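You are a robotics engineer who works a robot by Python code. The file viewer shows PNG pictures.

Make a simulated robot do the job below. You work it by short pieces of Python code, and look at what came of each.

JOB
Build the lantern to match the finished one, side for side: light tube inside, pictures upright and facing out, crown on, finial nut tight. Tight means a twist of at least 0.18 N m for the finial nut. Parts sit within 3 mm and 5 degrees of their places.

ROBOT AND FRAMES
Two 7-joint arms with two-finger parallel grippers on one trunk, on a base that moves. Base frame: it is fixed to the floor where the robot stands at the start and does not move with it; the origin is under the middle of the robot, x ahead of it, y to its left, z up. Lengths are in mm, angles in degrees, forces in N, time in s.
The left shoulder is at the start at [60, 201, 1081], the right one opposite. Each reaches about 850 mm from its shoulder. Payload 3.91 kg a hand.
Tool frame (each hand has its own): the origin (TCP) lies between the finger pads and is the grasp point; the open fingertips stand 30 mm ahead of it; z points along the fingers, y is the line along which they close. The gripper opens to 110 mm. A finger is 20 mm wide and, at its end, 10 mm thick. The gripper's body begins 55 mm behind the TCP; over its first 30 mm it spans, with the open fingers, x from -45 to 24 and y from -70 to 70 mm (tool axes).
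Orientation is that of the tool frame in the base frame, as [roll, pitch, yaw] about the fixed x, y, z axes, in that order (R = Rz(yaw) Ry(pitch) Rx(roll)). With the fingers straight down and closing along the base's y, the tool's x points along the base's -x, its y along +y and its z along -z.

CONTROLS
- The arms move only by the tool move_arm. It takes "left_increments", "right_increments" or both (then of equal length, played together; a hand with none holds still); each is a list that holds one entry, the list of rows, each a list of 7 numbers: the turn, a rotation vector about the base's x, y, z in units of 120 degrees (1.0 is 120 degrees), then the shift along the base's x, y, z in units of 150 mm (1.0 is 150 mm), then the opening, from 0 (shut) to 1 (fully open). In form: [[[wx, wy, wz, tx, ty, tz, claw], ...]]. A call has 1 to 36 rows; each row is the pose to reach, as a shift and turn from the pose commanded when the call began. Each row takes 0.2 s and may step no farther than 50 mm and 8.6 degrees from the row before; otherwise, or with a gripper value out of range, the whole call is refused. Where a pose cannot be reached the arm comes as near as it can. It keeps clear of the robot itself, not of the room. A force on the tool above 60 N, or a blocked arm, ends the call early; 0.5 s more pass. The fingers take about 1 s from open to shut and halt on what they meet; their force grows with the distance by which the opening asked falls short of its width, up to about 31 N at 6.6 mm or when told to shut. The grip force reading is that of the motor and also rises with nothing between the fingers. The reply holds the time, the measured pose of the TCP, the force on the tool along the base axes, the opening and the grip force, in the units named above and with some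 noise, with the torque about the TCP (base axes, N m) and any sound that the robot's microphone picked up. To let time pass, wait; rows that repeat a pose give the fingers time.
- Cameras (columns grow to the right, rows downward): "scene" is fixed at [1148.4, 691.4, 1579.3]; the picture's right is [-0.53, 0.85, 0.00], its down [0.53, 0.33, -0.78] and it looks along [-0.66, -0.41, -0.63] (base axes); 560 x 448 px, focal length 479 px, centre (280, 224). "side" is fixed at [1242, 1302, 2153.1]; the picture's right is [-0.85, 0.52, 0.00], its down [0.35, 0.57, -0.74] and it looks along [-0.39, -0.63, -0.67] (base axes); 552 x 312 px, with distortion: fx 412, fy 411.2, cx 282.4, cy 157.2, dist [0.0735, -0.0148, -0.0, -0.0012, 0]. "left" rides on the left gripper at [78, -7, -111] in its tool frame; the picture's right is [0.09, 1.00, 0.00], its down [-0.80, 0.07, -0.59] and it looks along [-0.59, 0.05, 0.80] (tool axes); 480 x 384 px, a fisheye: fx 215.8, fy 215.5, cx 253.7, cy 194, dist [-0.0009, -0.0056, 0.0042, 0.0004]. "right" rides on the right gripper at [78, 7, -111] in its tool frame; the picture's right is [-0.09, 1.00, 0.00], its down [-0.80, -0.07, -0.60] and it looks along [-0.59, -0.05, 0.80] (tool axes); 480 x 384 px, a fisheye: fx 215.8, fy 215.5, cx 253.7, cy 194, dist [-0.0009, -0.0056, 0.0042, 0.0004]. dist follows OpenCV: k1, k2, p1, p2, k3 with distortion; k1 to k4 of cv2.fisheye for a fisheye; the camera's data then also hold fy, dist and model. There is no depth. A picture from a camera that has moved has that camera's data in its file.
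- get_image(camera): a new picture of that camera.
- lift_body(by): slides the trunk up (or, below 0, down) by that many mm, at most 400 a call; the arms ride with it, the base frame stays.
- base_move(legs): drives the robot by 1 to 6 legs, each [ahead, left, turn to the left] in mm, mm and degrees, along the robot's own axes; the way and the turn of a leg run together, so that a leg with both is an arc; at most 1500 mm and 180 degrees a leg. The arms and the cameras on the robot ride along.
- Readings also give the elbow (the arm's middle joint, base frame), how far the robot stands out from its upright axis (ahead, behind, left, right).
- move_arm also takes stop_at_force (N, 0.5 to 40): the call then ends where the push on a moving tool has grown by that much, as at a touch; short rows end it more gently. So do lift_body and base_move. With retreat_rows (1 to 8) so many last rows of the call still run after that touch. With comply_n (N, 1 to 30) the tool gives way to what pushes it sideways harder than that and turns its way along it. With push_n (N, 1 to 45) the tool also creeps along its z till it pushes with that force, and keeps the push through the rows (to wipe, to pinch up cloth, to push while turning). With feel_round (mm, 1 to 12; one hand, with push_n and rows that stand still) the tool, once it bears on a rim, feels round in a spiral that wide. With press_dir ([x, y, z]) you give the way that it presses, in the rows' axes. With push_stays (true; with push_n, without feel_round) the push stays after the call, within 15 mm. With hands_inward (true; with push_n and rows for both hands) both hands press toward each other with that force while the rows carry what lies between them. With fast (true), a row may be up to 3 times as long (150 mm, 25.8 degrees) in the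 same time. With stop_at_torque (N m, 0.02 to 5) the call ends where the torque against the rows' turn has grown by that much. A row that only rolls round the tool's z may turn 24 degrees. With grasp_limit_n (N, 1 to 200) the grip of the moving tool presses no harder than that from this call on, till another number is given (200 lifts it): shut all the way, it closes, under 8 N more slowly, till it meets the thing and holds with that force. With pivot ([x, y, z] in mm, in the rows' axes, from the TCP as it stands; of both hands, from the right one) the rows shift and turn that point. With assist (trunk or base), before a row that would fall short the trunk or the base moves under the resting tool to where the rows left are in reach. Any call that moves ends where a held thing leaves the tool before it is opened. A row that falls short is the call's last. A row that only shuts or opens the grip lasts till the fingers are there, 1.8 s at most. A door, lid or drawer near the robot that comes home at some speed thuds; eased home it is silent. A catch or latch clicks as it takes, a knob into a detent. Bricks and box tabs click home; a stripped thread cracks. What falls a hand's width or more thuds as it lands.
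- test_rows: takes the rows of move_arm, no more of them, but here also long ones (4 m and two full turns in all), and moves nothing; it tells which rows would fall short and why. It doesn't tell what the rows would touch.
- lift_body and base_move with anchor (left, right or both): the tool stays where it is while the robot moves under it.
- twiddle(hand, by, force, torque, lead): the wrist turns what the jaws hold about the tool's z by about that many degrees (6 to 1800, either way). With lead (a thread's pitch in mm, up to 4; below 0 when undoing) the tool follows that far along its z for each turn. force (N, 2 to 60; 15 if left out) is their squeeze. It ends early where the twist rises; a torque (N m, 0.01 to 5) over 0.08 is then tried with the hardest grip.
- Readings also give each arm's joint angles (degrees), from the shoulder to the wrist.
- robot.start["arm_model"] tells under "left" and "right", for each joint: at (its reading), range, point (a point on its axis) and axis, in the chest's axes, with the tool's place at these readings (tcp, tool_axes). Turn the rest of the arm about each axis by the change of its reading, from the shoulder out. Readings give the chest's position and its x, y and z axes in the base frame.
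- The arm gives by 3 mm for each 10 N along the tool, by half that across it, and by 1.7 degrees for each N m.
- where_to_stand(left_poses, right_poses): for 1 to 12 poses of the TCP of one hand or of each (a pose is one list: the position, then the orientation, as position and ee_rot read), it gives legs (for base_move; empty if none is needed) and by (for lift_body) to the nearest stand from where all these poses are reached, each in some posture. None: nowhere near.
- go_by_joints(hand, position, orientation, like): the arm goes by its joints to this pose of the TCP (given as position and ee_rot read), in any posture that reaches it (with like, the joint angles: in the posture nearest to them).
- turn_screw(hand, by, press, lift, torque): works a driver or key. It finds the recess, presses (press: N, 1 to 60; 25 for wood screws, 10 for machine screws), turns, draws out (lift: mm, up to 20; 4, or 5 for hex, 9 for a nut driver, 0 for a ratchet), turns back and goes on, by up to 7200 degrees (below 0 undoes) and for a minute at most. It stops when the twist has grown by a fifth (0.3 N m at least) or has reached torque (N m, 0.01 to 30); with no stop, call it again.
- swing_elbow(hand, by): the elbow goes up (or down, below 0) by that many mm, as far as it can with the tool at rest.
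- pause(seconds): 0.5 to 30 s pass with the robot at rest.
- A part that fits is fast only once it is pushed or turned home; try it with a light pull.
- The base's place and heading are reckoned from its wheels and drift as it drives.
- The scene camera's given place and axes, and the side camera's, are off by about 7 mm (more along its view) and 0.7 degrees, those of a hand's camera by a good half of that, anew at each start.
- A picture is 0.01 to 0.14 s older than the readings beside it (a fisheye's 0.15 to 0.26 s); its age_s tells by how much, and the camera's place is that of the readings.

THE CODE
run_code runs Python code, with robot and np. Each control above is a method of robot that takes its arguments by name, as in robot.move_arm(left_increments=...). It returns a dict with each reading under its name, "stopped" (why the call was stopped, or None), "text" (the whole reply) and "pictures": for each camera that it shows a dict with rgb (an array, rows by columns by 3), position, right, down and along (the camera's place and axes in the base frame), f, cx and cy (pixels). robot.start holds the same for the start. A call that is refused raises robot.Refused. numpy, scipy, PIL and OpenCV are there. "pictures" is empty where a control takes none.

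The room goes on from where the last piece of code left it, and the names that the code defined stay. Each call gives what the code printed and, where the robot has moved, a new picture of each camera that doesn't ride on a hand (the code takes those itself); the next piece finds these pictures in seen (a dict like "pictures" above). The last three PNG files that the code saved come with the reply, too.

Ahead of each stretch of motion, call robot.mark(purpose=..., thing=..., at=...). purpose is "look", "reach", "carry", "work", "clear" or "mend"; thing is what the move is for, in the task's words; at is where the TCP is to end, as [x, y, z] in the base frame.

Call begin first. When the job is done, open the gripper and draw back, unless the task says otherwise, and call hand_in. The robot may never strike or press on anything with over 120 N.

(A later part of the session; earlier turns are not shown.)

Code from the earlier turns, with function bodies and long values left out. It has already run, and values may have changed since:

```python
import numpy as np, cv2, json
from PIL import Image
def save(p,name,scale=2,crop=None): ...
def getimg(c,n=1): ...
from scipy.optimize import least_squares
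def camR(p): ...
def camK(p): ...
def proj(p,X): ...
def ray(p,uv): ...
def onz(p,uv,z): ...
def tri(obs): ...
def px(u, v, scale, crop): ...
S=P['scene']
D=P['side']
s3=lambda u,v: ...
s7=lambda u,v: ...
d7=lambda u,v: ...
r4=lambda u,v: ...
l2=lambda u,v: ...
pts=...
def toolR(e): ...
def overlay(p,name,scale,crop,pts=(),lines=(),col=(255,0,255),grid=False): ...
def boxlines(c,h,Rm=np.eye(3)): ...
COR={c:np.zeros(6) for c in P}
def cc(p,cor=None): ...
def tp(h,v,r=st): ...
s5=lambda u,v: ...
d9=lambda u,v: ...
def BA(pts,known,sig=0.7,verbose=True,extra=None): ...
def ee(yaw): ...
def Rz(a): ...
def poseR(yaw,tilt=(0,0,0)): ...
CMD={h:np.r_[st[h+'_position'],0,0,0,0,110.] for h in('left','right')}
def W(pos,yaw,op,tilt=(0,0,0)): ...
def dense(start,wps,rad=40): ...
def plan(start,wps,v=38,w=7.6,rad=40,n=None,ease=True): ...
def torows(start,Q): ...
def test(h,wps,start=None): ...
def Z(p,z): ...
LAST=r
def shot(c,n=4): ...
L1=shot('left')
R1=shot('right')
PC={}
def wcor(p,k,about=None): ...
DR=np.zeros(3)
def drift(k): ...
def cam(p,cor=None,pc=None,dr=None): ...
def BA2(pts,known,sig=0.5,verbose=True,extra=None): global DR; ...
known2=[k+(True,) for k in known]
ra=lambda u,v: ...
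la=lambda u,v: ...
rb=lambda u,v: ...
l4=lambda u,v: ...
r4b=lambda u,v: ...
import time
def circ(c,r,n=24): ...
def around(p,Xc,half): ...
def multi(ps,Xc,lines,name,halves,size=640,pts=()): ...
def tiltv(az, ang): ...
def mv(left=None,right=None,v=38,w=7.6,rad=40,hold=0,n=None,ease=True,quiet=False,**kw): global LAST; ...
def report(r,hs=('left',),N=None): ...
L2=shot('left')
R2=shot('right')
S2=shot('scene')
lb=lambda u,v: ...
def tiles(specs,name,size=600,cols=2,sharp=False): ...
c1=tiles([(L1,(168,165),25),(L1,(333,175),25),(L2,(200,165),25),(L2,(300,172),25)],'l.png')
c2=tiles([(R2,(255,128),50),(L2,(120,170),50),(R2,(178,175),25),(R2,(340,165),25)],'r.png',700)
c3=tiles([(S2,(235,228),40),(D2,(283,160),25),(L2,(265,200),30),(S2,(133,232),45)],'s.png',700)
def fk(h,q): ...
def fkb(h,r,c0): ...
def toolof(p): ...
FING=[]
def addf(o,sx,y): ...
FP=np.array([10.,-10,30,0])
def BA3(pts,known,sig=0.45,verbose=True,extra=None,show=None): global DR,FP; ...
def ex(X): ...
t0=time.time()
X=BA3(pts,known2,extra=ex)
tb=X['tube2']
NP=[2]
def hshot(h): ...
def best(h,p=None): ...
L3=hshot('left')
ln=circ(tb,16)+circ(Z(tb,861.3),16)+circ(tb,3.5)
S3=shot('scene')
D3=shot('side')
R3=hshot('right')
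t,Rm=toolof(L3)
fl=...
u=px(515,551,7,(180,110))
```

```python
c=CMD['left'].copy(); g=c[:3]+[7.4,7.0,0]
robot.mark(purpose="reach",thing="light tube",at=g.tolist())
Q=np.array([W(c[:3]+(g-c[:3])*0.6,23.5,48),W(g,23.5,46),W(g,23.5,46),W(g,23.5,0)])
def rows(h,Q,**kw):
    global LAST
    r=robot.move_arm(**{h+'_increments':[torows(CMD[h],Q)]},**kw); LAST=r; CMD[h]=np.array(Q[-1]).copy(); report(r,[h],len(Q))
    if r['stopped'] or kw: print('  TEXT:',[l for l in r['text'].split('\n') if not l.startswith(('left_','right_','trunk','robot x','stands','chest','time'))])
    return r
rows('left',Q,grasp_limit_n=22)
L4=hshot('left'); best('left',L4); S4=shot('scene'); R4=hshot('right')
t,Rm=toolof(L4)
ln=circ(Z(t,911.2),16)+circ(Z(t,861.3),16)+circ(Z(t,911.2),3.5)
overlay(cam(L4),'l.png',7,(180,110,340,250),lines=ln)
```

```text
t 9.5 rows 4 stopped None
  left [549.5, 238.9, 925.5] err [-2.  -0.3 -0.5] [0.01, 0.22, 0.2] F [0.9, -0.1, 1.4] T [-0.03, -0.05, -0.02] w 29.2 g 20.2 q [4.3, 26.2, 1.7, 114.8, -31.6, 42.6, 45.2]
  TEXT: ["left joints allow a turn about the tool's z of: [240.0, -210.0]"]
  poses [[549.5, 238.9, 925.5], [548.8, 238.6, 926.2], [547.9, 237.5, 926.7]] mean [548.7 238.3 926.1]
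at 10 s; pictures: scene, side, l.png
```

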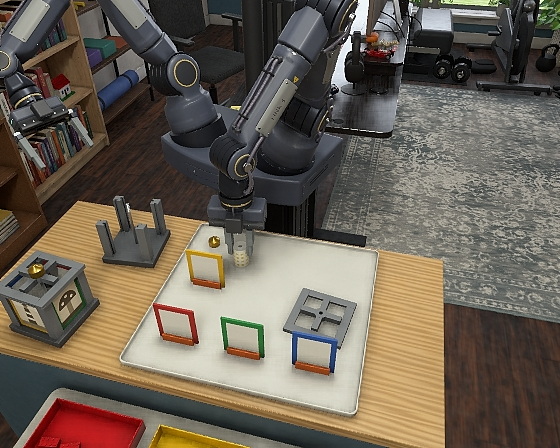

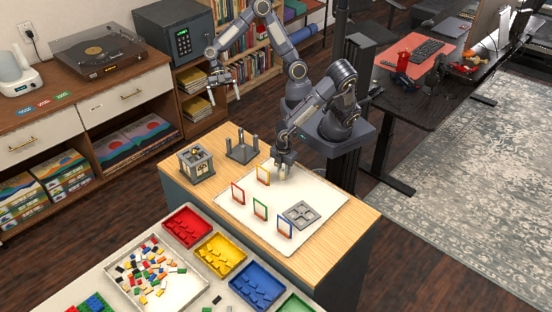

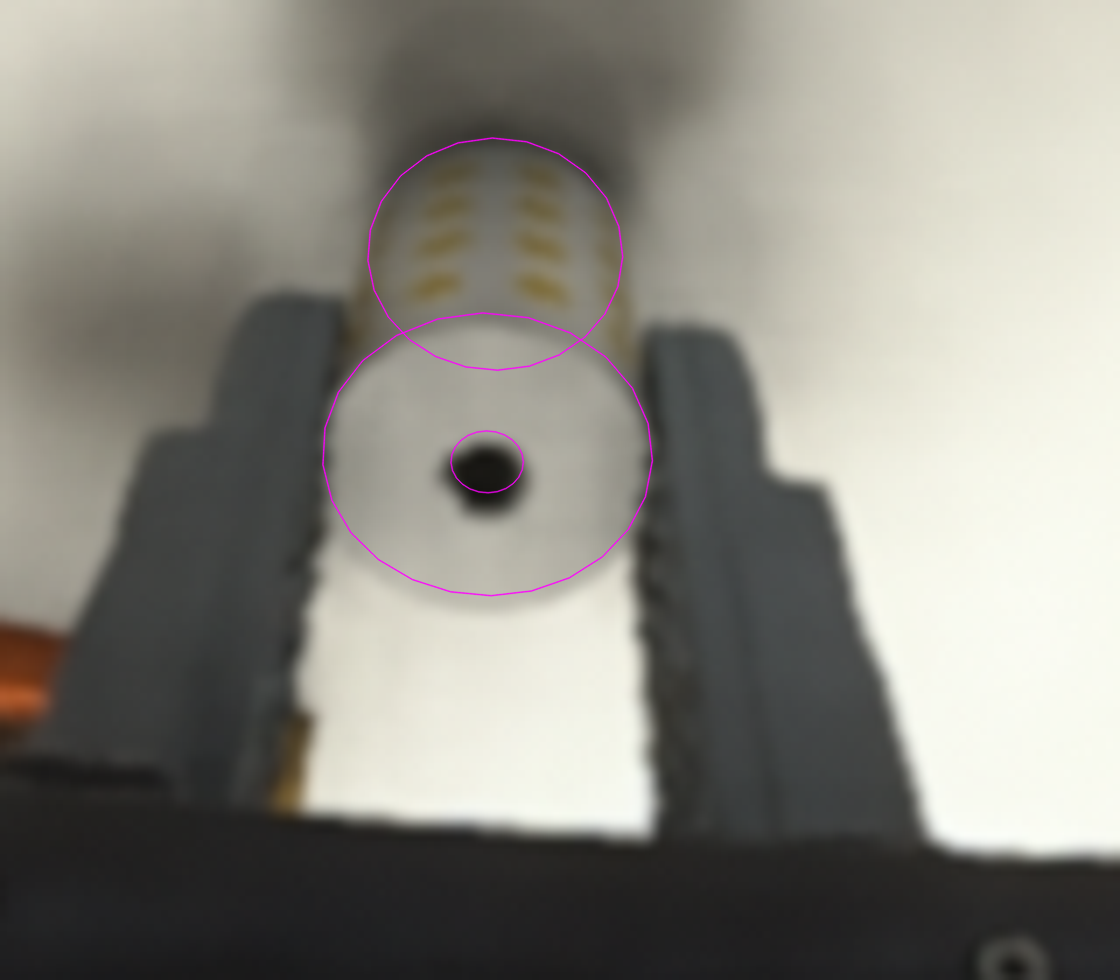

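```python
rod=X['rod top']
robot.mark(purpose="carry",thing="light tube",at=[629,7,940])
c=CMD['left']
mv(left=[W(Z(c,1060),23.5,0),W(Z(rod,1088),23.5,0),W(Z(rod,1066),23.5,0)],rad=[70,20],hold=1)
L5=hshot('left'); best('left',L5); S5=shot('scene'); R5=hshot('right'); D5=shot('side')
c1=tiles([(L5,(250,165),80),(R5,(258,180),40),(S5,(125,195),50),(D5,(240,128),30)],'l.png',700)
```

```text
t 12.6 rows 13 stopped None
  left [626.8, 5.3, 1066.7] err [-2.1 -2.   0.7] [0.01, 0.22, 0.2] F [0.6, -0.6, -0.1] T [0.0, 0.03, -0.04] w 28.8 g 20.9 q [-22.6, 40.2, 12.9, 78.6, -25.7, 75.3, 66.5]
  poses [[626.8, 5.3, 1066.7], [625.6, 5.2, 1066.0], [625.9, 4.9, 1065.0]] mean [ 626.1    5.1 1065.9]
at 13 s; pictures: scene, side, l.png
```

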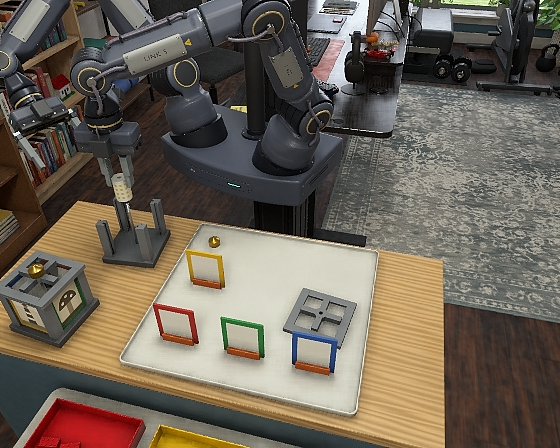

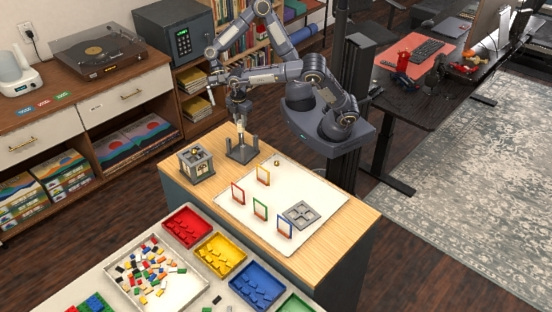

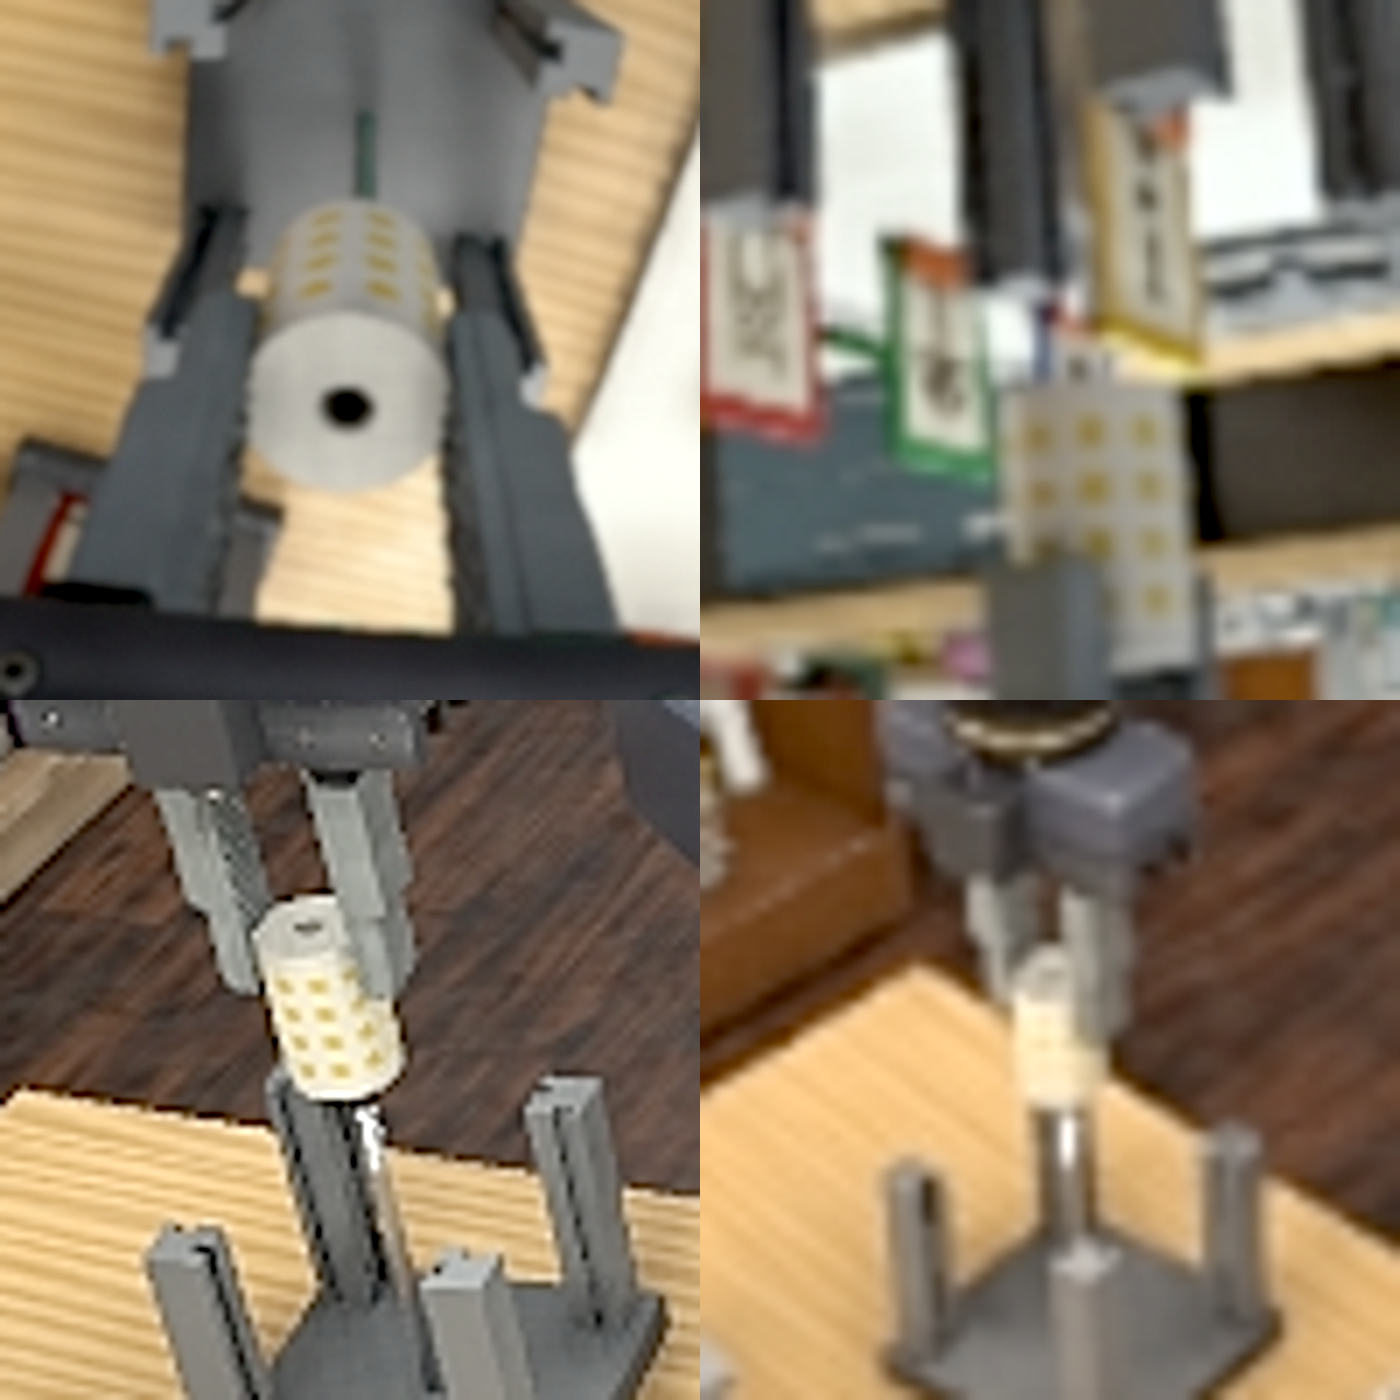

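```python
c2=tiles([(L5,(215,75),35),(L5,(298,80),35),(L5,(225,140),35),(L5,(280,140),35)],'l.png',700)
save(L5,'r.png',5,(150,20,370,240))
```

```text
at 13 s; pictures: l.png, r.png
```

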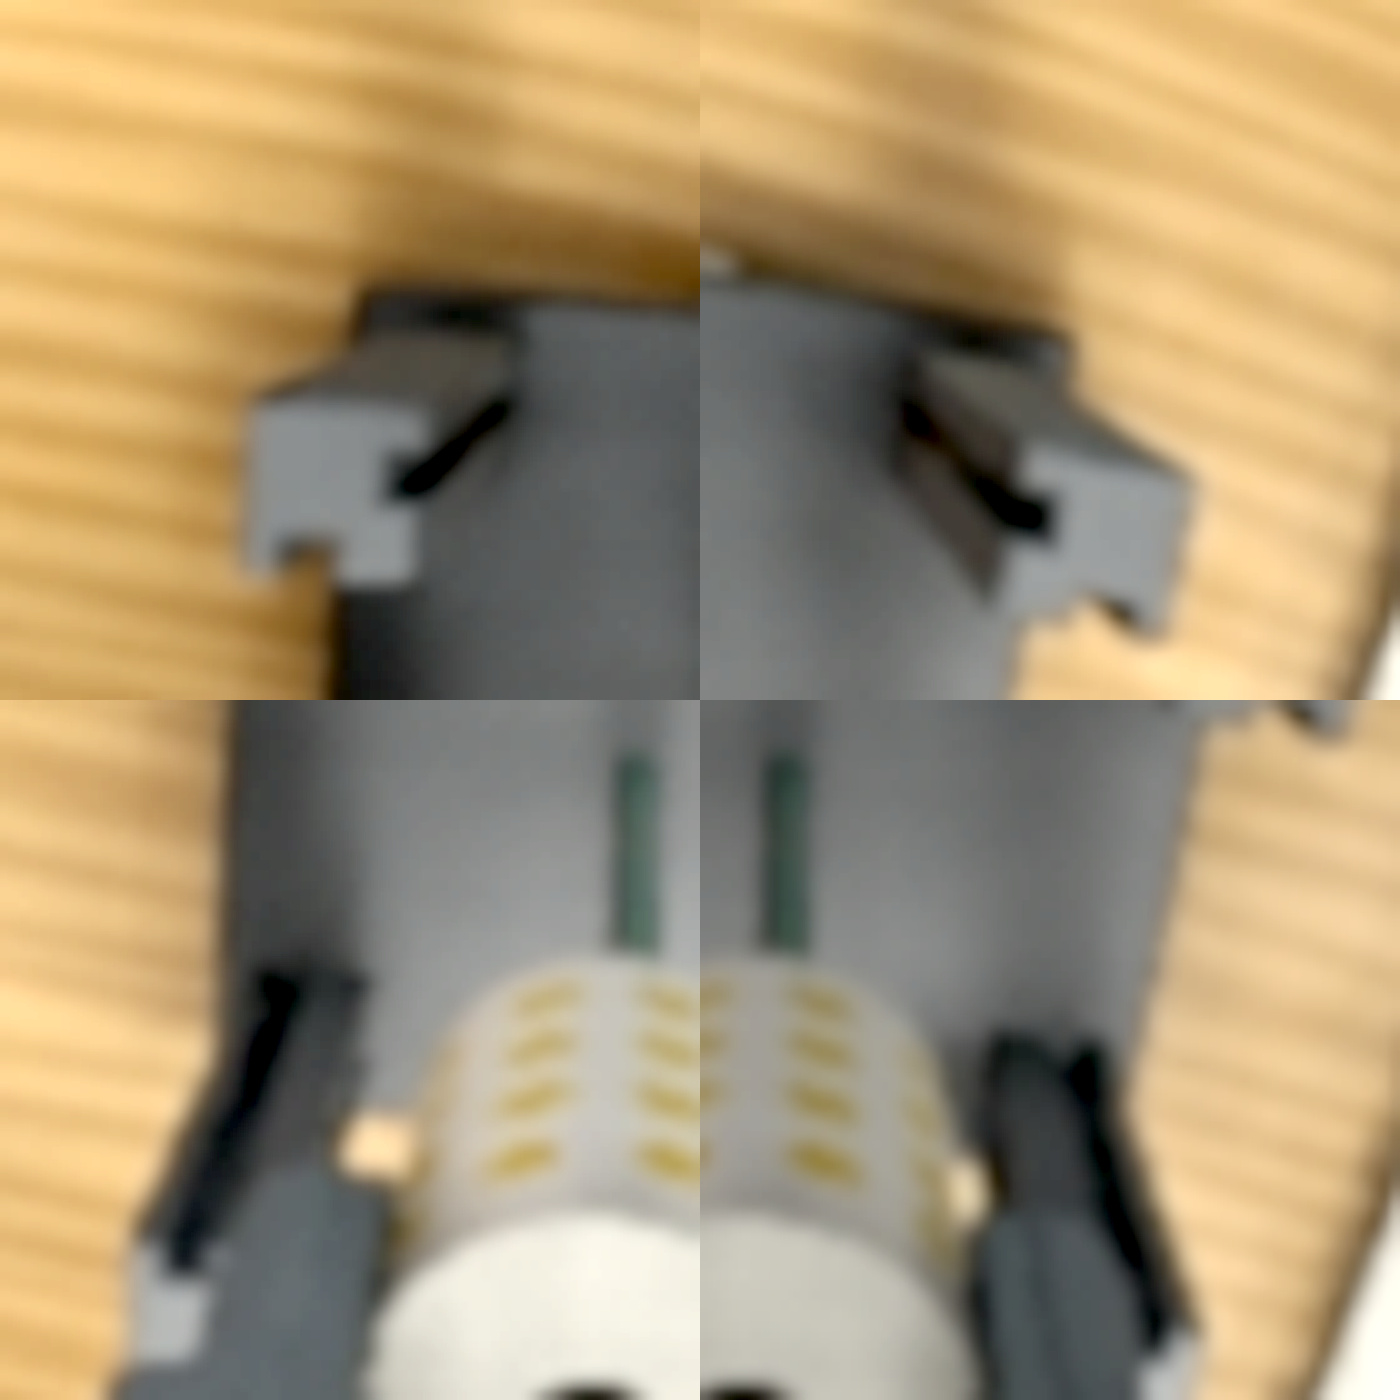

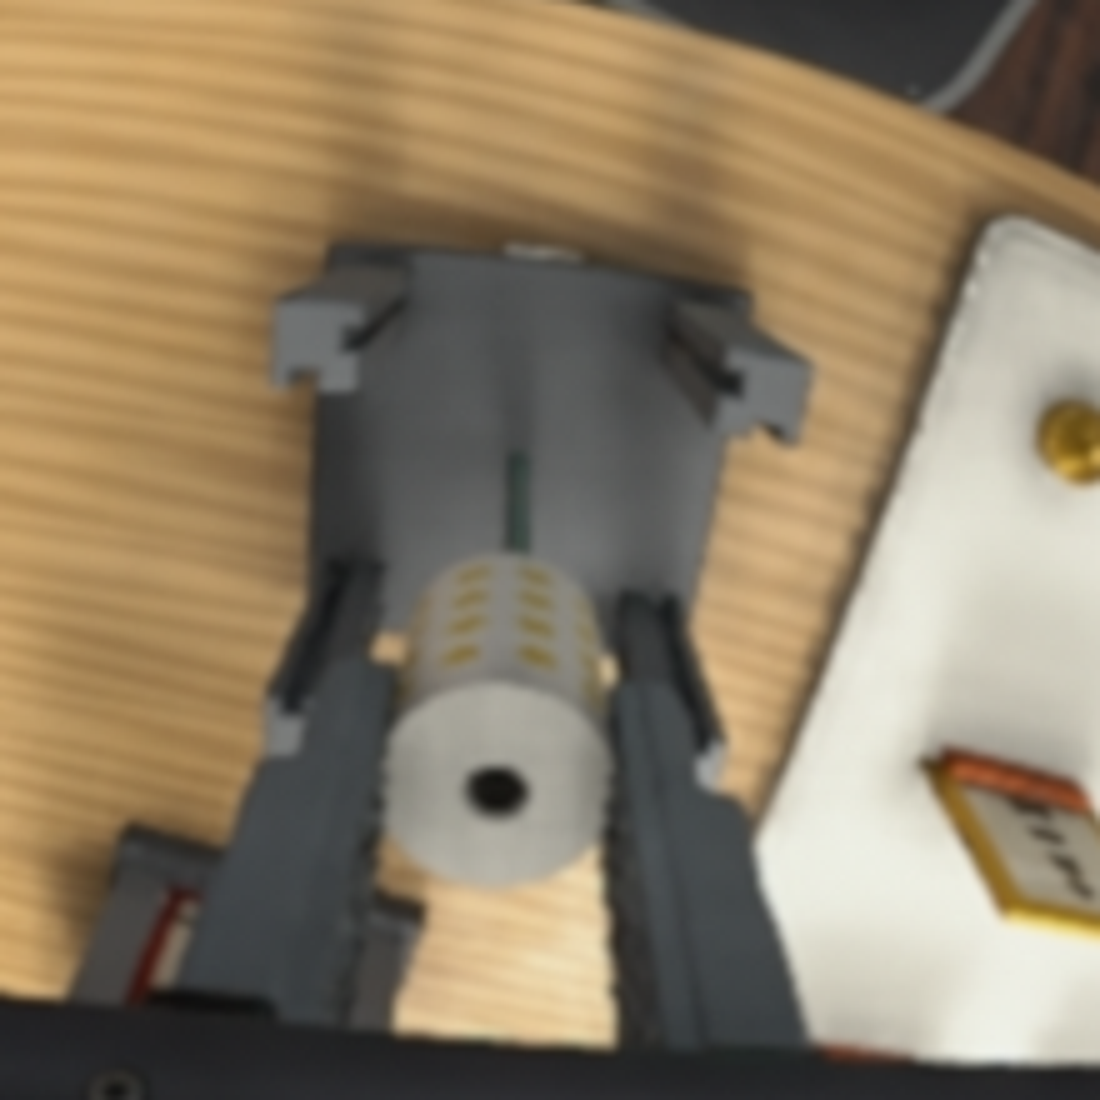

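```python
from scipy.ndimage import map_coordinates, gaussian_filter
LP=dict(cx=628.5,cy=7.3,yaw=22.6,z=874.,a=56.5,b=52.,s=18.,H=90.5,gw=6.,gc=45.,gd=4.,ht=12.)
def l2w(lp,v): 
    v=np.atleast_2d(np.asarray(v,float)); return v@Rz(lp['yaw']).T+[lp['cx'],lp['cy'],lp['z']]
def w2l(lp,v): return (np.asarray(v,float)-[lp['cx'],lp['cy'],lp['z']])@Rz(lp['yaw'])
def lan_edges(lp,grooves=True):
    a,b,s,H,gw,gc,gd,ht=[lp[k] for k in('a','b','s','H','gw','gc','gd','ht')]; i=b-s; E=[]
    sq=[(1,1),(1,-1),(-1,-1),(-1,1)]
    for k in range(4):
        (x0,y0),(x1,y1)=sq[k],sq[(k+1)%4]
        E.append([(a*x0,a*y0,0),(a*x1,a*y1,0)]); E.append([(a*x0,a*y0,0),(a*x0,a*y0,-ht)]); E.append([(a*x0,a*y0,-ht),(a*x1,a*y1,-ht)])
        g0,g1=gc-gw/2,gc+gw/2
        poly=[(b,b),(b,i),(g1,i),(g1,i+gd),(g0,i+gd),(g0,i),(i,i),(i,g0),(i+gd,g0),(i+gd,g1),(i,g1),(i,b)]
        for j in range(12):
            p,q=poly[j],poly[(j+1)%12]; E.append([(p[0]*x0,p[1]*y0,H),(q[0]*x0,q[1]*y0,H)])
        for j in(0,1,6,11): p=poly[j]; E.append([(p[0]*x0,p[1]*y0,H),(p[0]*x0,p[1]*y0,0)])
    E=np.array(E,float); return l2w(lp,E.reshape(-1,3)).reshape(-1,2,3)
def lan_boxes(lp):
    Rm=Rz(lp['yaw']); m=lp['b']-lp['s']/2; B=[(l2w(lp,(0,0,-lp['ht']/2))[0],np.array([lp['a'],lp['a'],lp['ht']/2])-.15,Rm),(l2w(lp,(0,0,55))[0],np.array([4,4,56.]),Rm)]
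    for x in(-1,1):
        for y in(-1,1): B.append((l2w(lp,(x*m,y*m,lp['H']/2))[0],np.array([lp['s']/2,lp['s']/2,lp['H']/2])-.15,Rm))
    return B
def hand_boxes(t,Rm,w):
    B=[(t+Rm@np.array([-10,0,-95]),np.array([40,90,42.]),Rm)]
    for s in(-1,1):
        B.append((t+Rm@np.array([0,s*(w/2+6),15]),np.array([12,7.5,17.]),Rm)); B.append((t+Rm@np.array([0,s*(w/2+9),-28]),np.array([13,10.5,30.]),Rm))
    return B
def visible(p,Xs,boxes):
    o=np.asarray(p['position']); ok=np.ones(len(Xs),bool)
    for c,h,Rm in boxes:
        oo=(o-c)@Rm; d=(Xs-o)@Rm; d=np.where(np.abs(d)<1e-9,1e-9,d)
        t1=(-h-oo)/d; t2=(h-oo)/d; tn=np.minimum(t1,t2).max(1); tf=np.maximum(t1,t2).min(1)
        ok&=~((tn<tf)&(tn<1)&(tf>0))
    return ok
def edge_meas(p,E,boxes,rng=2.0,thr=5,margin=1.2,step=1.5):
    q=cam(p) if 'cor' not in p else p
    if '_g' not in p: p['_g']=[p['rgb'][...,k].astype(float) for k in range(3)]
    out=[]; ss=np.arange(-rng-0.5,rng+0.51,0.125)
    for ei,(A,B) in enumerate(E):
        ua,ub=proj(q,[A,B]); ln_=np.linalg.norm(ub-ua)
        if ln_<2*margin+0.3: continue
        n=max(1,int((ln_-2*margin)/step)); ts=(margin+(np.arange(n)+.5)*(ln_-2*margin)/n)/ln_
        Xs=A+ts[:,None]*(B-A); ok=visible(q,Xs,boxes)
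        if not ok.any(): continue
        ts=ts[ok];Xs=Xs[ok]; u=proj(q,Xs); d=proj(q,Xs+(B-A)*1e-3)-u; d/=np.linalg.norm(d,axis=1,keepdims=True); nn=np.c_[-d[:,1],d[:,0]]
        G=u[:,None,:]+ss[None,:,None]*nn[:,None,:]
        I=np.stack([map_coordinates(g,[G[...,1],G[...,0]],order=3,mode='nearest',prefilter=False) for g in p['_g']],-1)
        g=np.linalg.norm(I[:,8:]-I[:,:-8],axis=2)/1.73; sc=ss[4:-4]
        for k in range(len(ts)):
            j=np.argmax(g[k]*np.exp(-sc**2/(2*(rng*0.9)**2)))
            while 0<j<len(sc)-1 and (g[k,j+1]>g[k,j] or g[k,j-1]>g[k,j]): j+=1 if g[k,j+1]>g[k,j-1] else -1
            if 0<j<len(sc)-1 and g[k,j]>thr and 0<u[k,0]<p['rgb'].shape[1]-1 and 0<u[k,1]<p['rgb'].shape[0]-1:
                out.append([ei,ts[k],*nn[k],*(u[k]+sc[j]*nn[k]),min(1,g[k,j]/20)])
    return np.array(out).reshape(-1,7)
def edge_res(q,E,M):
    i=M[:,0].astype(int); Xs=E[i,0]+M[:,1:2]*(E[i,1]-E[i,0])
    return ((proj(q,Xs)-M[:,4:6])*M[:,2:4]).sum(1)*M[:,6]
def occl(p,others=()):
    B=[]
    if p['name'] in('left','right'):
        t,Rm=toolof(p); B+=hand_boxes(t,Rm,p['r'][p['name']+'_width'] if 'r' in p else 110)
    return B+list(others)
def showfit(p,E,M,name,Xc,half,size=1000):
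    q=cam(p); crop=around(q,Xc,half); sc=size/(2*half)
    a=overlay(q,None,sc,crop,lines=E)
    for m in M: u=(m[4:6]+.5-crop[:2])*sc; cv2.circle(a,(int(u[0]),int(u[1])),2,(0,255,255),-1)
    if name: Image.fromarray(a).save(name)
    return a
def fit_lan(views,lp,keys,its=(3,2,1.3),prior=None):
    lp=dict(lp)
    for rng in its:
        E=lan_edges(lp); Ms=[edge_meas(p,E,lan_boxes(lp)+B,rng) for p,B in views]; qs=[cam(p) for p,B in views]
        x0=np.array([lp[k] for k in keys])
        def f(x):
            l=dict(lp); l.update(zip(keys,x)); E=lan_edges(l)
            return np.concatenate([edge_res(q,E,M) for q,M in zip(qs,Ms)]+[(x-x0)*0.05])
        sol=least_squares(f,x0,loss='cauchy',f_scale=0.4); lp.update(zip(keys,sol.x))
    print({k:round(float(lp[k]),2) for k in keys},'n',[len(M) for M in Ms],'med',np.round(np.median(np.abs(sol.fun)),2))
    return lp,Ms
t5,R5m=toolof(L5)
tubeB=[(t5+R5m@np.array([-1.5,0,40]),np.array([16,17,26.]),R5m)]
for p in(L5,R5): PC[p['id']]=np.zeros(6)
lp5,Ms=fit_lan([(L5,occl(L5,tubeB))],LP,['cx','cy','yaw'],its=(3,2))
lp5,Ms=fit_lan([(L5,occl(L5,tubeB))],lp5,['cx','cy','yaw','a','b','s','gw','gc','gd'],its=(2,1.5,1.3))
showfit(L5,lan_edges(lp5),Ms[0],'l.png',l2w(lp5,(0,0,40))[0],66,1320)
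for p in(R1,R2,L1,L2,S): lpx,_=fit_lan([(p,occl(p))],lp5,['cx','cy','yaw'],its=(2,1.5,1.3))
```

```text
{'cx': 625.15, 'cy': 7.45, 'yaw': 22.04} n [275] med 0.31
{'cx': 625.29, 'cy': 7.42, 'yaw': 22.22, 'a': 58.38, 'b': 52.07, 's': 17.56, 'gw': 5.35, 'gc': 45.14, 'gd': 4.08} n [312] med 0.17
{'cx': 628.36, 'cy': 6.97, 'yaw': 22.44} n [273] med 0.29
{'cx': 627.74, 'cy': 7.58, 'yaw': 22.36} n [399] med 0.2
{'cx': 628.47, 'cy': 6.85, 'yaw': 22.44} n [195] med 0.18
{'cx': 628.92, 'cy': 6.7, 'yaw': 22.41} n [338] med 0.16
{'cx': 629.08, 'cy': 7.22, 'yaw': 22.3} n [316] med 0.2
at 13 s; pictures: l.png
```

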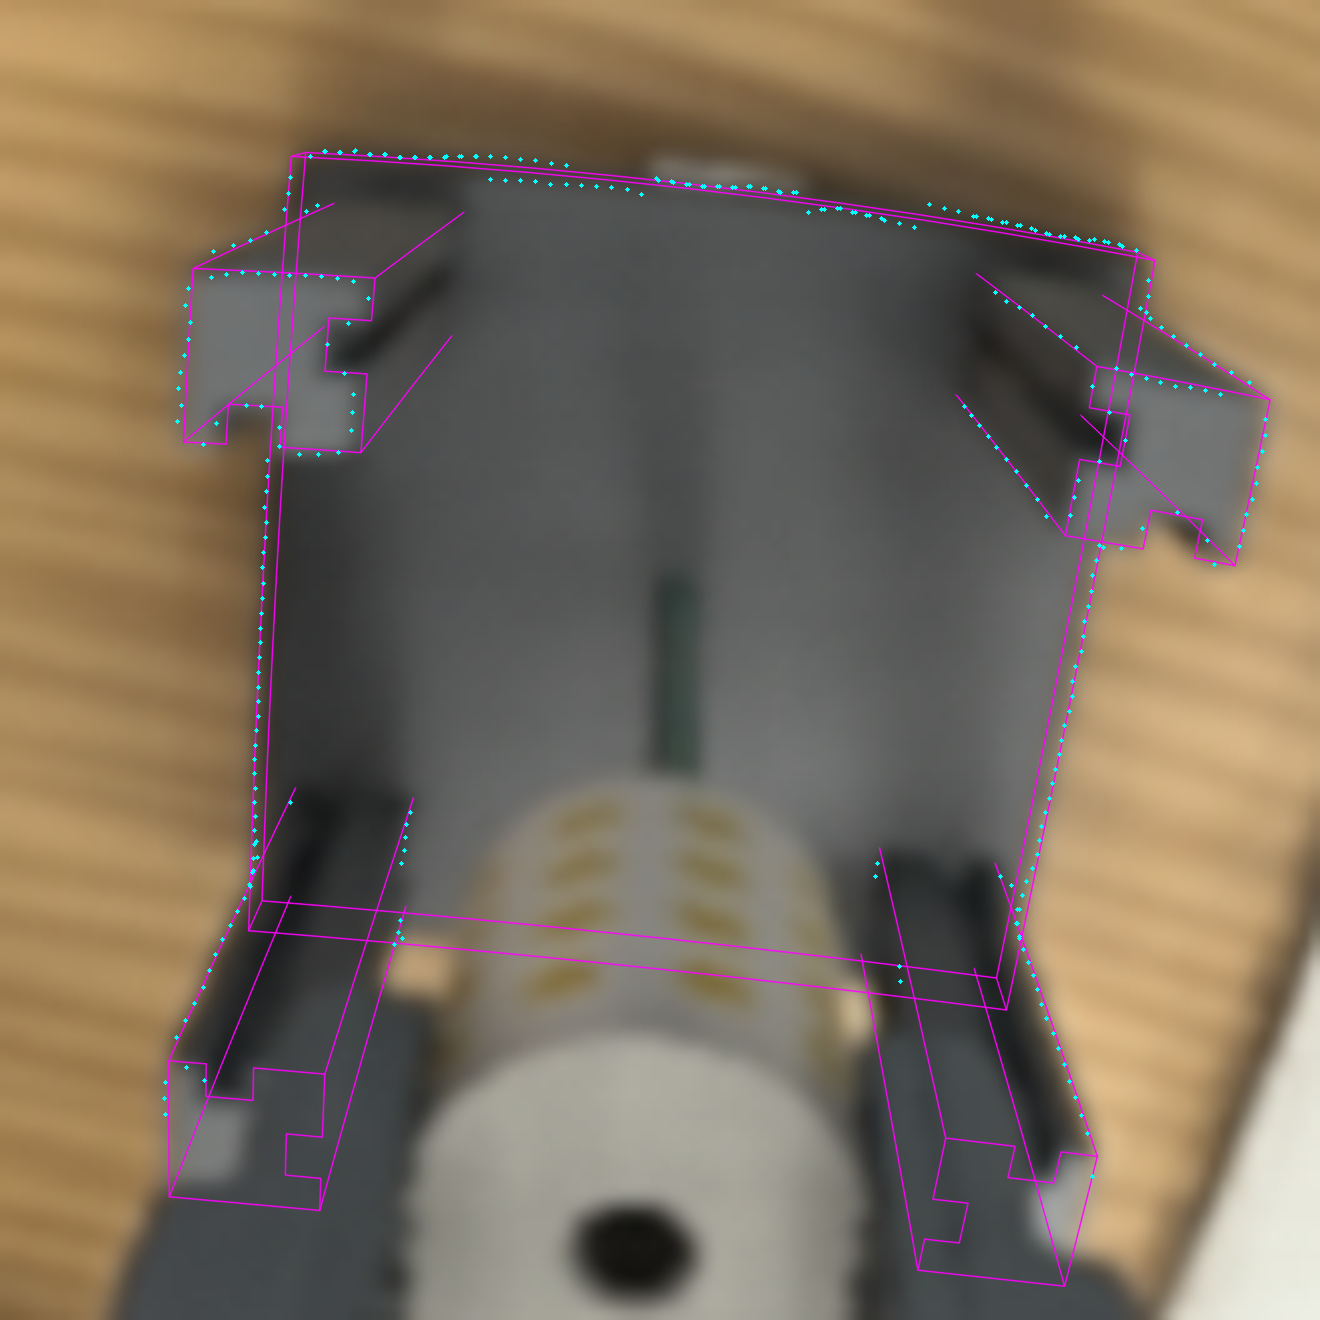

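```python
for p,row,c0,c1_ in((L2,190,312,332),(L2,215,330,350),(R1,225,350,372)):
    v=p['rgb'][row,c0:c1_,1].astype(float); print(v, np.diff(v), np.diff((v/255)**2.2*255))
for k in('position','right','down','along'): R5[k]=R2[k]
R5['id']='R2'; del PC['R%d'%NP[0]]
print(list(PC))
def cyl_edges(q,c,r,h,ax=np.array([0,0,1.]),n=16):
    o=np.asarray(q['position'])-c; ax=ax/np.linalg.norm(ax); o=o-ax*(o@ax); d=np.linalg.norm(o); e1=o/d; e2=np.cross(ax,e1); a0=np.arccos(r/d)
    pt=lambda a,z:c+r*(np.cos(a)*e1+np.sin(a)*e2)+ax*z
    E=[(pt(a0,0),pt(a0,h)),(pt(-a0,0),pt(-a0,h))]
    A=np.linspace(-a0,a0,n//2+1); E+=[(pt(A[i],0),pt(A[i+1],0)) for i in range(n//2)]
    A=np.linspace(0,2*np.pi,n+1); E+=[(pt(A[i],h),pt(A[i+1],h)) for i in range(n)]
    return np.array(E)
tc=np.array([627.5,5.6,1001.])
ims=[]
for p,hh in((R5,30),(S5,30),(D5,20),(L5,50)):
    q=cam(p); ims.append(overlay(q,None,660/(2*hh),around(q,tc+[0,0,15],hh),lines=list(cyl_edges(q,tc,16,50))+[(l2w(LP,(0,0,0))[0],l2w(LP,(0,0,111))[0])]))
Image.fromarray(np.vstack([np.hstack(ims[:2]),np.hstack(ims[2:])])).save('s.png')
```

```text
[ 62.  61.  61.  61.  60.  62.  63.  62.  61.  69. 104. 163. 217. 242.
 246. 245. 245. 244. 245. 246.] [-1.  0.  0. -1.  2.  1. -1. -1.  8. 35. 59. 54. 25.  4. -1.  0. -1.  1.
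  1.] [-0.4  0.   0.  -0.4  0.8  0.4 -0.4 -0.4  3.4 21.1 59.8 83.5 48.5  8.3
 -2.1  0.  -2.1  2.1  2.1]
[ 57.  58.  73. 127. 192. 232. 246. 246. 246. 246. 246. 246. 246. 247.
 246. 246. 247. 247. 247. 247.] [ 1. 15. 54. 65. 40. 14.  0.  0.  0.  0.  0.  0.  1. -1.  0.  1.  0.  0.
  0.] [ 0.4  6.5 38.7 81.6 70.5 28.5  0.   0.   0.   0.   0.   0.   2.1 -2.1
  0.   2.1  0.   0.   0. ]
[27. 26. 27. 27. 28. 30. 31. 34. 34. 36. 36. 36. 36. 36. 35. 36. 36. 37.
 37. 36. 36. 36.] [-1.  1.  0.  1.  2.  1.  3.  0.  2.  0.  0.  0.  0. -1.  1.  0.  1.  0.
 -1.  0.  0.] [-0.1  0.1  0.   0.2  0.3  0.2  0.6  0.   0.4  0.   0.   0.   0.  -0.2
  0.2  0.   0.2  0.  -0.2  0.   0. ]
['L0', 'R0', 'L1', 'R1', 'L2', 'R2', 'L7']
at 13 s; pictures: s.png
```

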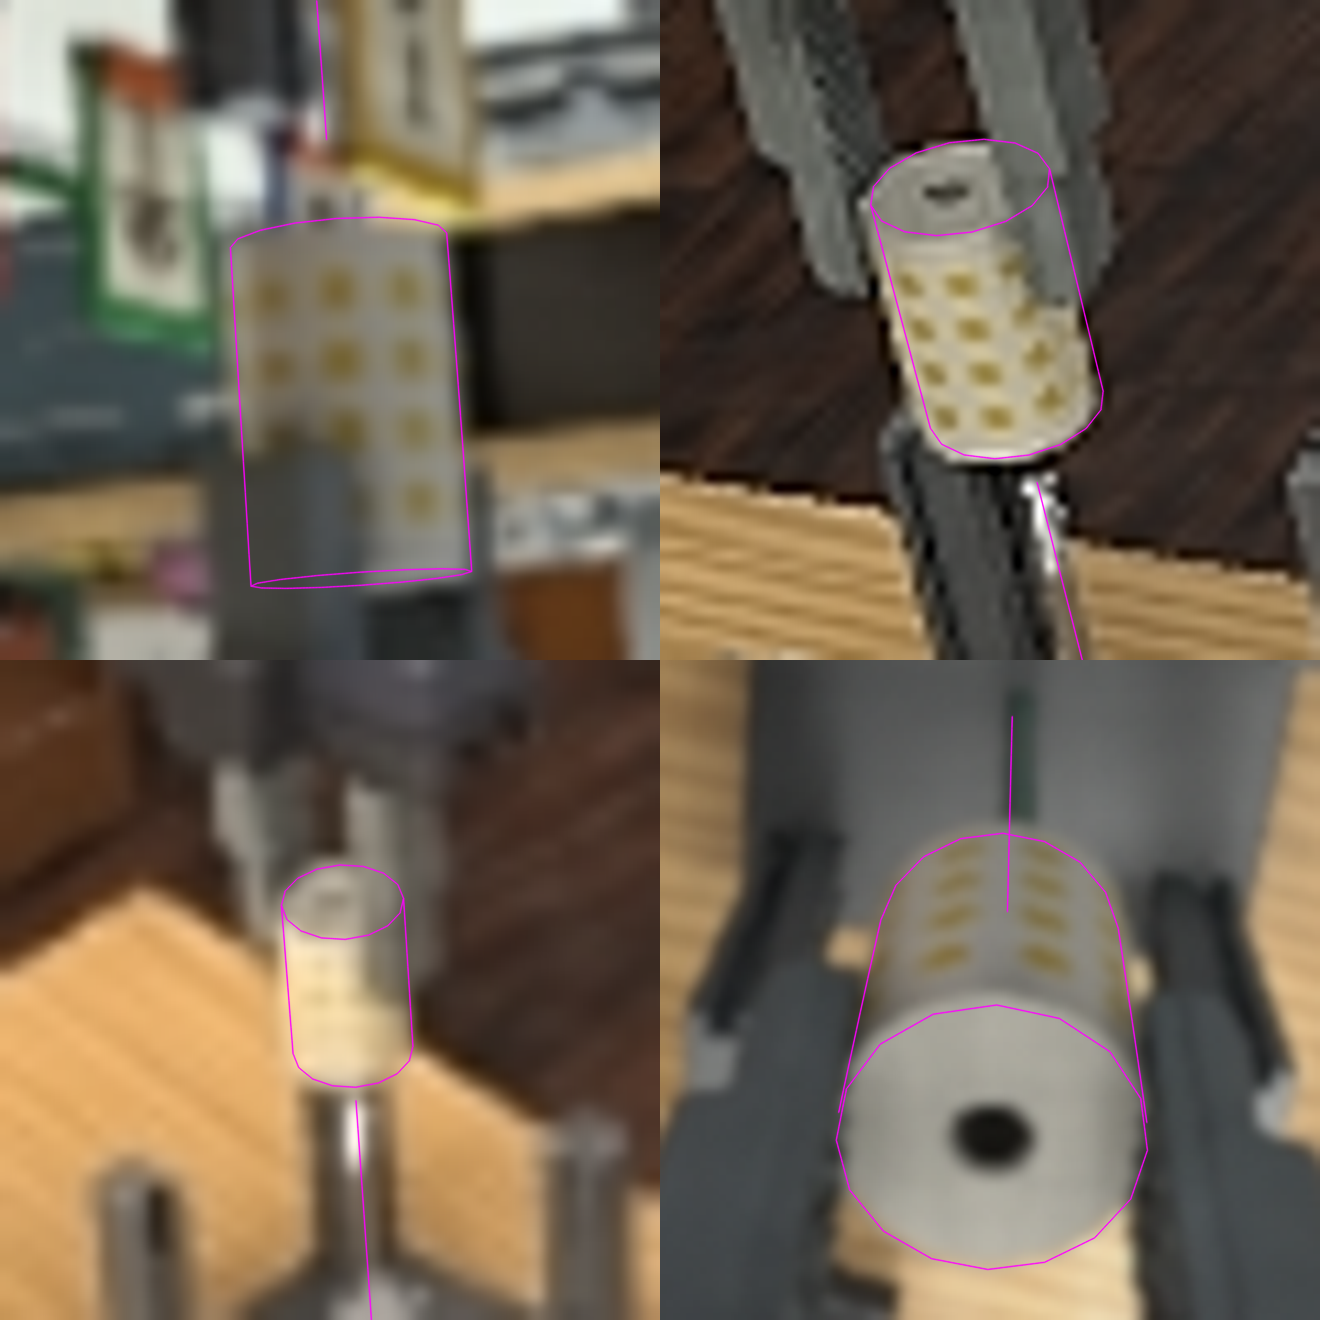

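```python
def joint(items,par,sigs,cams=(),pcs=(),its=(2,1.5,1.2),pcsig=(.2,2.),points=(),extra=None,verbose=True,fing=False,corsig=None):
    """items: (picture, edgefun(par,q)->E, boxfun(par)->boxes); par dict; sigs: key->prior sigma; points: (picture, fun(par)->X, uv)"""
    par=dict(par); keys=list(sigs); p0=np.array([par[k] for k in keys]); sg=np.array([sigs[k] for k in keys]); nk=len(keys); cams=list(cams); pcs=list(pcs)
    for i in pcs: PC.setdefault(i,np.zeros(6))
    def un(x):
        a=dict(par); a.update(zip(keys,x[:nk])); cor=dict(COR); pc=dict(PC)
        for i,c in enumerate(cams): cor[c]=x[nk+6*i:nk+6*i+6]
        o=nk+6*len(cams)
        for i,c in enumerate(pcs): pc[c]=x[o+6*i:o+6*i+6]
        return a,cor,pc
    TO={id(p):toolof(p) for p,_,_,_ in FING}
    for rng in its:
        Ms=[edge_meas(p,ef(par,cam(p)),bf(par),rng) for p,ef,bf in items]
        def f(x):
            a,cor,pc=un(x); cache={}
            def g(p):
                if id(p) not in cache: cache[id(p)]=cam(p,cor,pc)
                return cache[id(p)]
            r=[edge_res(g(p),ef(a,g(p)),M)/0.5 for (p,ef,bf),M in zip(items,Ms) if len(M)]
            r+=[(proj(g(p),fn(a))[0]-uv)/0.25 for p,fn,uv in points]
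            return np.concatenate(r),a,cor,pc
        def F(x):
            r,a,cor,pc=f(x); r=np.sign(r)*np.sqrt(np.log1p(r*r/0.64)*0.64)
            pr=[(x[:nk]-p0)/sg]+[cor[c]/(np.array([.7,.7,.7,7,7,12]) if c in('scene','side') else np.array([.4,.4,.4,3,3,4])) for c in cams]+[pc[c]/np.repeat(pcsig,3) for c in pcs]
            if fing:
                for p,sx,y,uv in FING:
                    t,Rm=TO[id(p)]; pr.append((proj(cc(p,cor),t+Rm@np.array([a['fx']*sx,y+np.sign(y)*a['fy'],a['fz']]))[0]-uv)/0.5)
            if extra: pr.append(np.array(extra(a,cor,pc),float))
            return np.concatenate([r]+pr)
        x0=np.concatenate([[par[k] for k in keys]]+[COR[c] for c in cams]+[PC[c] for c in pcs])
        sol=least_squares(F,x0,max_nfev=12); par,cor,pc=un(sol.x); COR.update(cor); PC.update(pc)
    sd=np.sqrt(np.diag(np.linalg.inv(sol.jac.T@sol.jac)))
    if verbose:
        print(' '.join('%s=%.2f(%.2f)'%(k,par[k],sd[i]) for i,k in enumerate(keys)))
        for c in cams: print(c,np.round(COR[c],2).tolist())
        for c in pcs: print(c,np.round(PC[c],2).tolist())
        print('n/med',[(len(M),round(float(np.median(np.abs(edge_res(cam(p),ef(par,cam(p)),M)))),2)) if len(M) else 0 for (p,ef,bf),M in zip(items,Ms)])
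        if points: print('pts',[np.round(proj(cam(p),fn(par))[0]-uv,1).tolist() for p,fn,uv in points])
    return par,Ms
_LE={}
def lanE(a,q):
    k=tuple(a[x] for x in LP)
    if k not in _LE:
        if len(_LE)>200: _LE.clear()
        _LE[k]=lan_edges(a)
    return _LE[k]
def tubeE(a,q): return cyl_edges(q,np.array([a['tx'],a['ty'],a['tz']]),a['tr'],a['th'],np.array([a['tax'],a['tay'],1.]))
par=dict(lp5); par.update(cx=628.5,cy=7.2,yaw=22.4,a=57,tx=629.5,ty=5,tz=1001,tr=16,th=50,tax=0,tay=0,fx=9.5,fy=1.2,fz=30)
PC['L7']=np.array([0,0,0,3,0,0.])
hb=hand_boxes(t5+[3,0,0],R5m,29)
hb2=[(c,h-1.5,Rm) for c,h,Rm in hb]
tB=[(c+[3,0,0],h,Rm) for c,h,Rm in tubeB]
items=[(p,lanE,(lambda a,p=p:lan_boxes(a)+occl(p))) for p in(R1,R2,L1,L2,S,D)]+[(L5,lanE,lambda a:lan_boxes(a)+hb+tB)]+[(p,tubeE,lambda a:hb2) for p in(L5,R5,S5,D5)]
far=['crown hole','blue top -y','blue top +y','yellow -y','yellow +y','green -y','green +y','crown NR','crown NL','crown FR','tube top','nut']
points=[]; sigs={k:5 for k in LP}; sigs.update(tx=5,ty=5,tz=5,tr=.5,th=1,tax=.01,tay=.01,fx=.7,fy=1,fz=.5)
for k in far:
    for j in range(3): par[k+str(j)]=X[k][j]; sigs[k+str(j)]=20
    points+=[(p,(lambda a,k=k:np.array([a[k+'0'],a[k+'1'],a[k+'2']])),uv) for p,uv in pts[k]]
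points+=[(L5,lambda a:np.array([a['tx']+a['tax']*a['th'],a['ty']+a['tay']*a['th'],a['tz']+a['th']]),c1(347,408)[1])]
t0=time.time()
par,Ms=joint(items,par,sigs,cams=['scene','side','left','right'],pcs=['L0','R0','L1','R1','L2','R2','L7'],points=points,fing=True,its=(2,1.3),pcsig=(.15,1.5)); print(time.time()-t0)
showfit(L5,lan_edges(par),Ms[6],'l.png',l2w(par,(0,0,40))[0],66,1320);
```

```text
cx=627.97(0.82) cy=7.05(0.72) yaw=22.36(0.12) z=875.19(1.16) a=57.73(0.17) b=51.76(0.15) s=17.40(0.08) H=90.51(0.33) gw=5.32(0.45) gc=44.98(0.27) gd=3.84(0.30) ht=13.82(0.18) tx=628.22(0.83) ty=4.93(0.75) tz=1001.89(1.12) tr=16.40(0.11) th=49.66(0.52) tax=0.00(0.00) tay=-0.01(0.01) fx=9.28(0.14) fy=1.39(0.32) fz=30.00(0.48) crown hole0=601.60(1.20) crown hole1=454.59(1.30) crown hole2=879.21(1.37) blue top -y0=718.76(1.28) blue top -y1=458.35(1.38) blue top -y2=951.15(1.36) blue top +y0=696.24(1.35) blue top +y1=528.63(1.50) blue top +y2=951.92(1.41) yellow -y0=649.84(0.98) yellow -y1=177.65(0.83) yellow -y2=950.24(1.25) yellow +y0=627.25(0.95) yellow +y1=248.49(0.90) yellow +y2=951.43(1.19) green -y0=753.14(1.20) green -y1=338.27(1.30) green -y2=951.63(1.37) green +y0=731.72(1.26) green +y1=410.02(1.35) green +y2=953.11(1.37) crown NR0=553.89(1.06) crown NR1=392.13(1.19) crown NR2=870.00(1.36) crown NL0=537.78(1.19) crown NL1=501.32(1.50) crown NL2=870.85(1.43) crown FR0=663.73(1.16) crown FR1=408.24(1.24) crown FR2=869.78(1.39) tube top0=492.46(0.84) tube top1=187.73(0.81) tube top2=913.22(1.19) nut0=529.97(0.89) nut1=148.35(0.82) nut2=870.67(1.38)
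scene [-0.19, 1.0, 1.07, 0.06, 4.62, -12.9]
side [-0.3, 0.83, -0.28, 2.52, -2.96, -0.39]
left [-0.09, 0.13, -0.34, 3.07, 0.05, 2.7]
right [0.1, 0.06, 0.04, -2.19, 0.08, 5.65]
L0 [0.04, 0.01, -0.03, -0.01, 0.38, -0.34]
R0 [0.0, 0.03, -0.04, -0.52, 0.13, -0.14]
L1 [-0.04, 0.05, 0.03, -1.73, -0.94, 1.7]
R1 [0.1, -0.04, 0.0, -1.19, 0.11, -0.3]
L2 [-0.04, -0.03, 0.0, 1.58, -0.74, -0.1]
R2 [-0.08, 0.05, -0.02, -0.24, 1.05, -0.38]
L7 [-0.07, -0.15, 0.09, 2.17, -0.12, -0.82]
n/med [(287, 0.2), (395, 0.14), (199, 0.2), (353, 0.09), (323, 0.15), (136, 0.08), (315, 0.15), (66, 0.13), (33, 0.17), (26, 0.08), (5, 0.07)]
pts [[0.1, -0.1], [0.0, 0.1], [-0.2, -0.1], [-0.0, 0.0], [-0.0, 0.6], [0.0, -0.1], [-0.7, 0.2], [0.0, 0.0], [-0.8, -0.0], [0.1, 0.0], [-0.0, -0.2], [-0.0, 0.2], [-0.1, -0.1], [0.1, 0.5], [0.2, -0.2], [-0.0, 0.2], [-0.0, -0.0], [-0.1, 0.1], [-0.2, -0.4], [0.2, -0.2], [0.0, 0.0], [0.0, -0.0], [-0.0, 0.0], [-0.9, 0.0], [-0.1, 0.1], [0.2, -0.3], [0.2, -0.0], [0.1, -0.2], [0.0, 0.1], [-0.3, 0.0], [0.0, 0.1], [0.1, 0.0], [0.1, -0.1], [-0.8, 0.1], [-0.1, -0.1], [-0.6, -0.1], [0.1, 0.1], [-0.0, 0.0], [0.0, -0.1], [-0.1, 0.0], [0.2, 0.1], [0.1, -0.5], [0.1, -0.0], [-0.3, -0.0], [0.0, 0.3], [-0.1, 0.4], [0.3, 0.0], [-0.0, -0.0], [-0.2, -0.2], [0.1, 0.2], [-0.1, 0.2]]
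25.1209237575531
at 13 s; pictures: l.png
```

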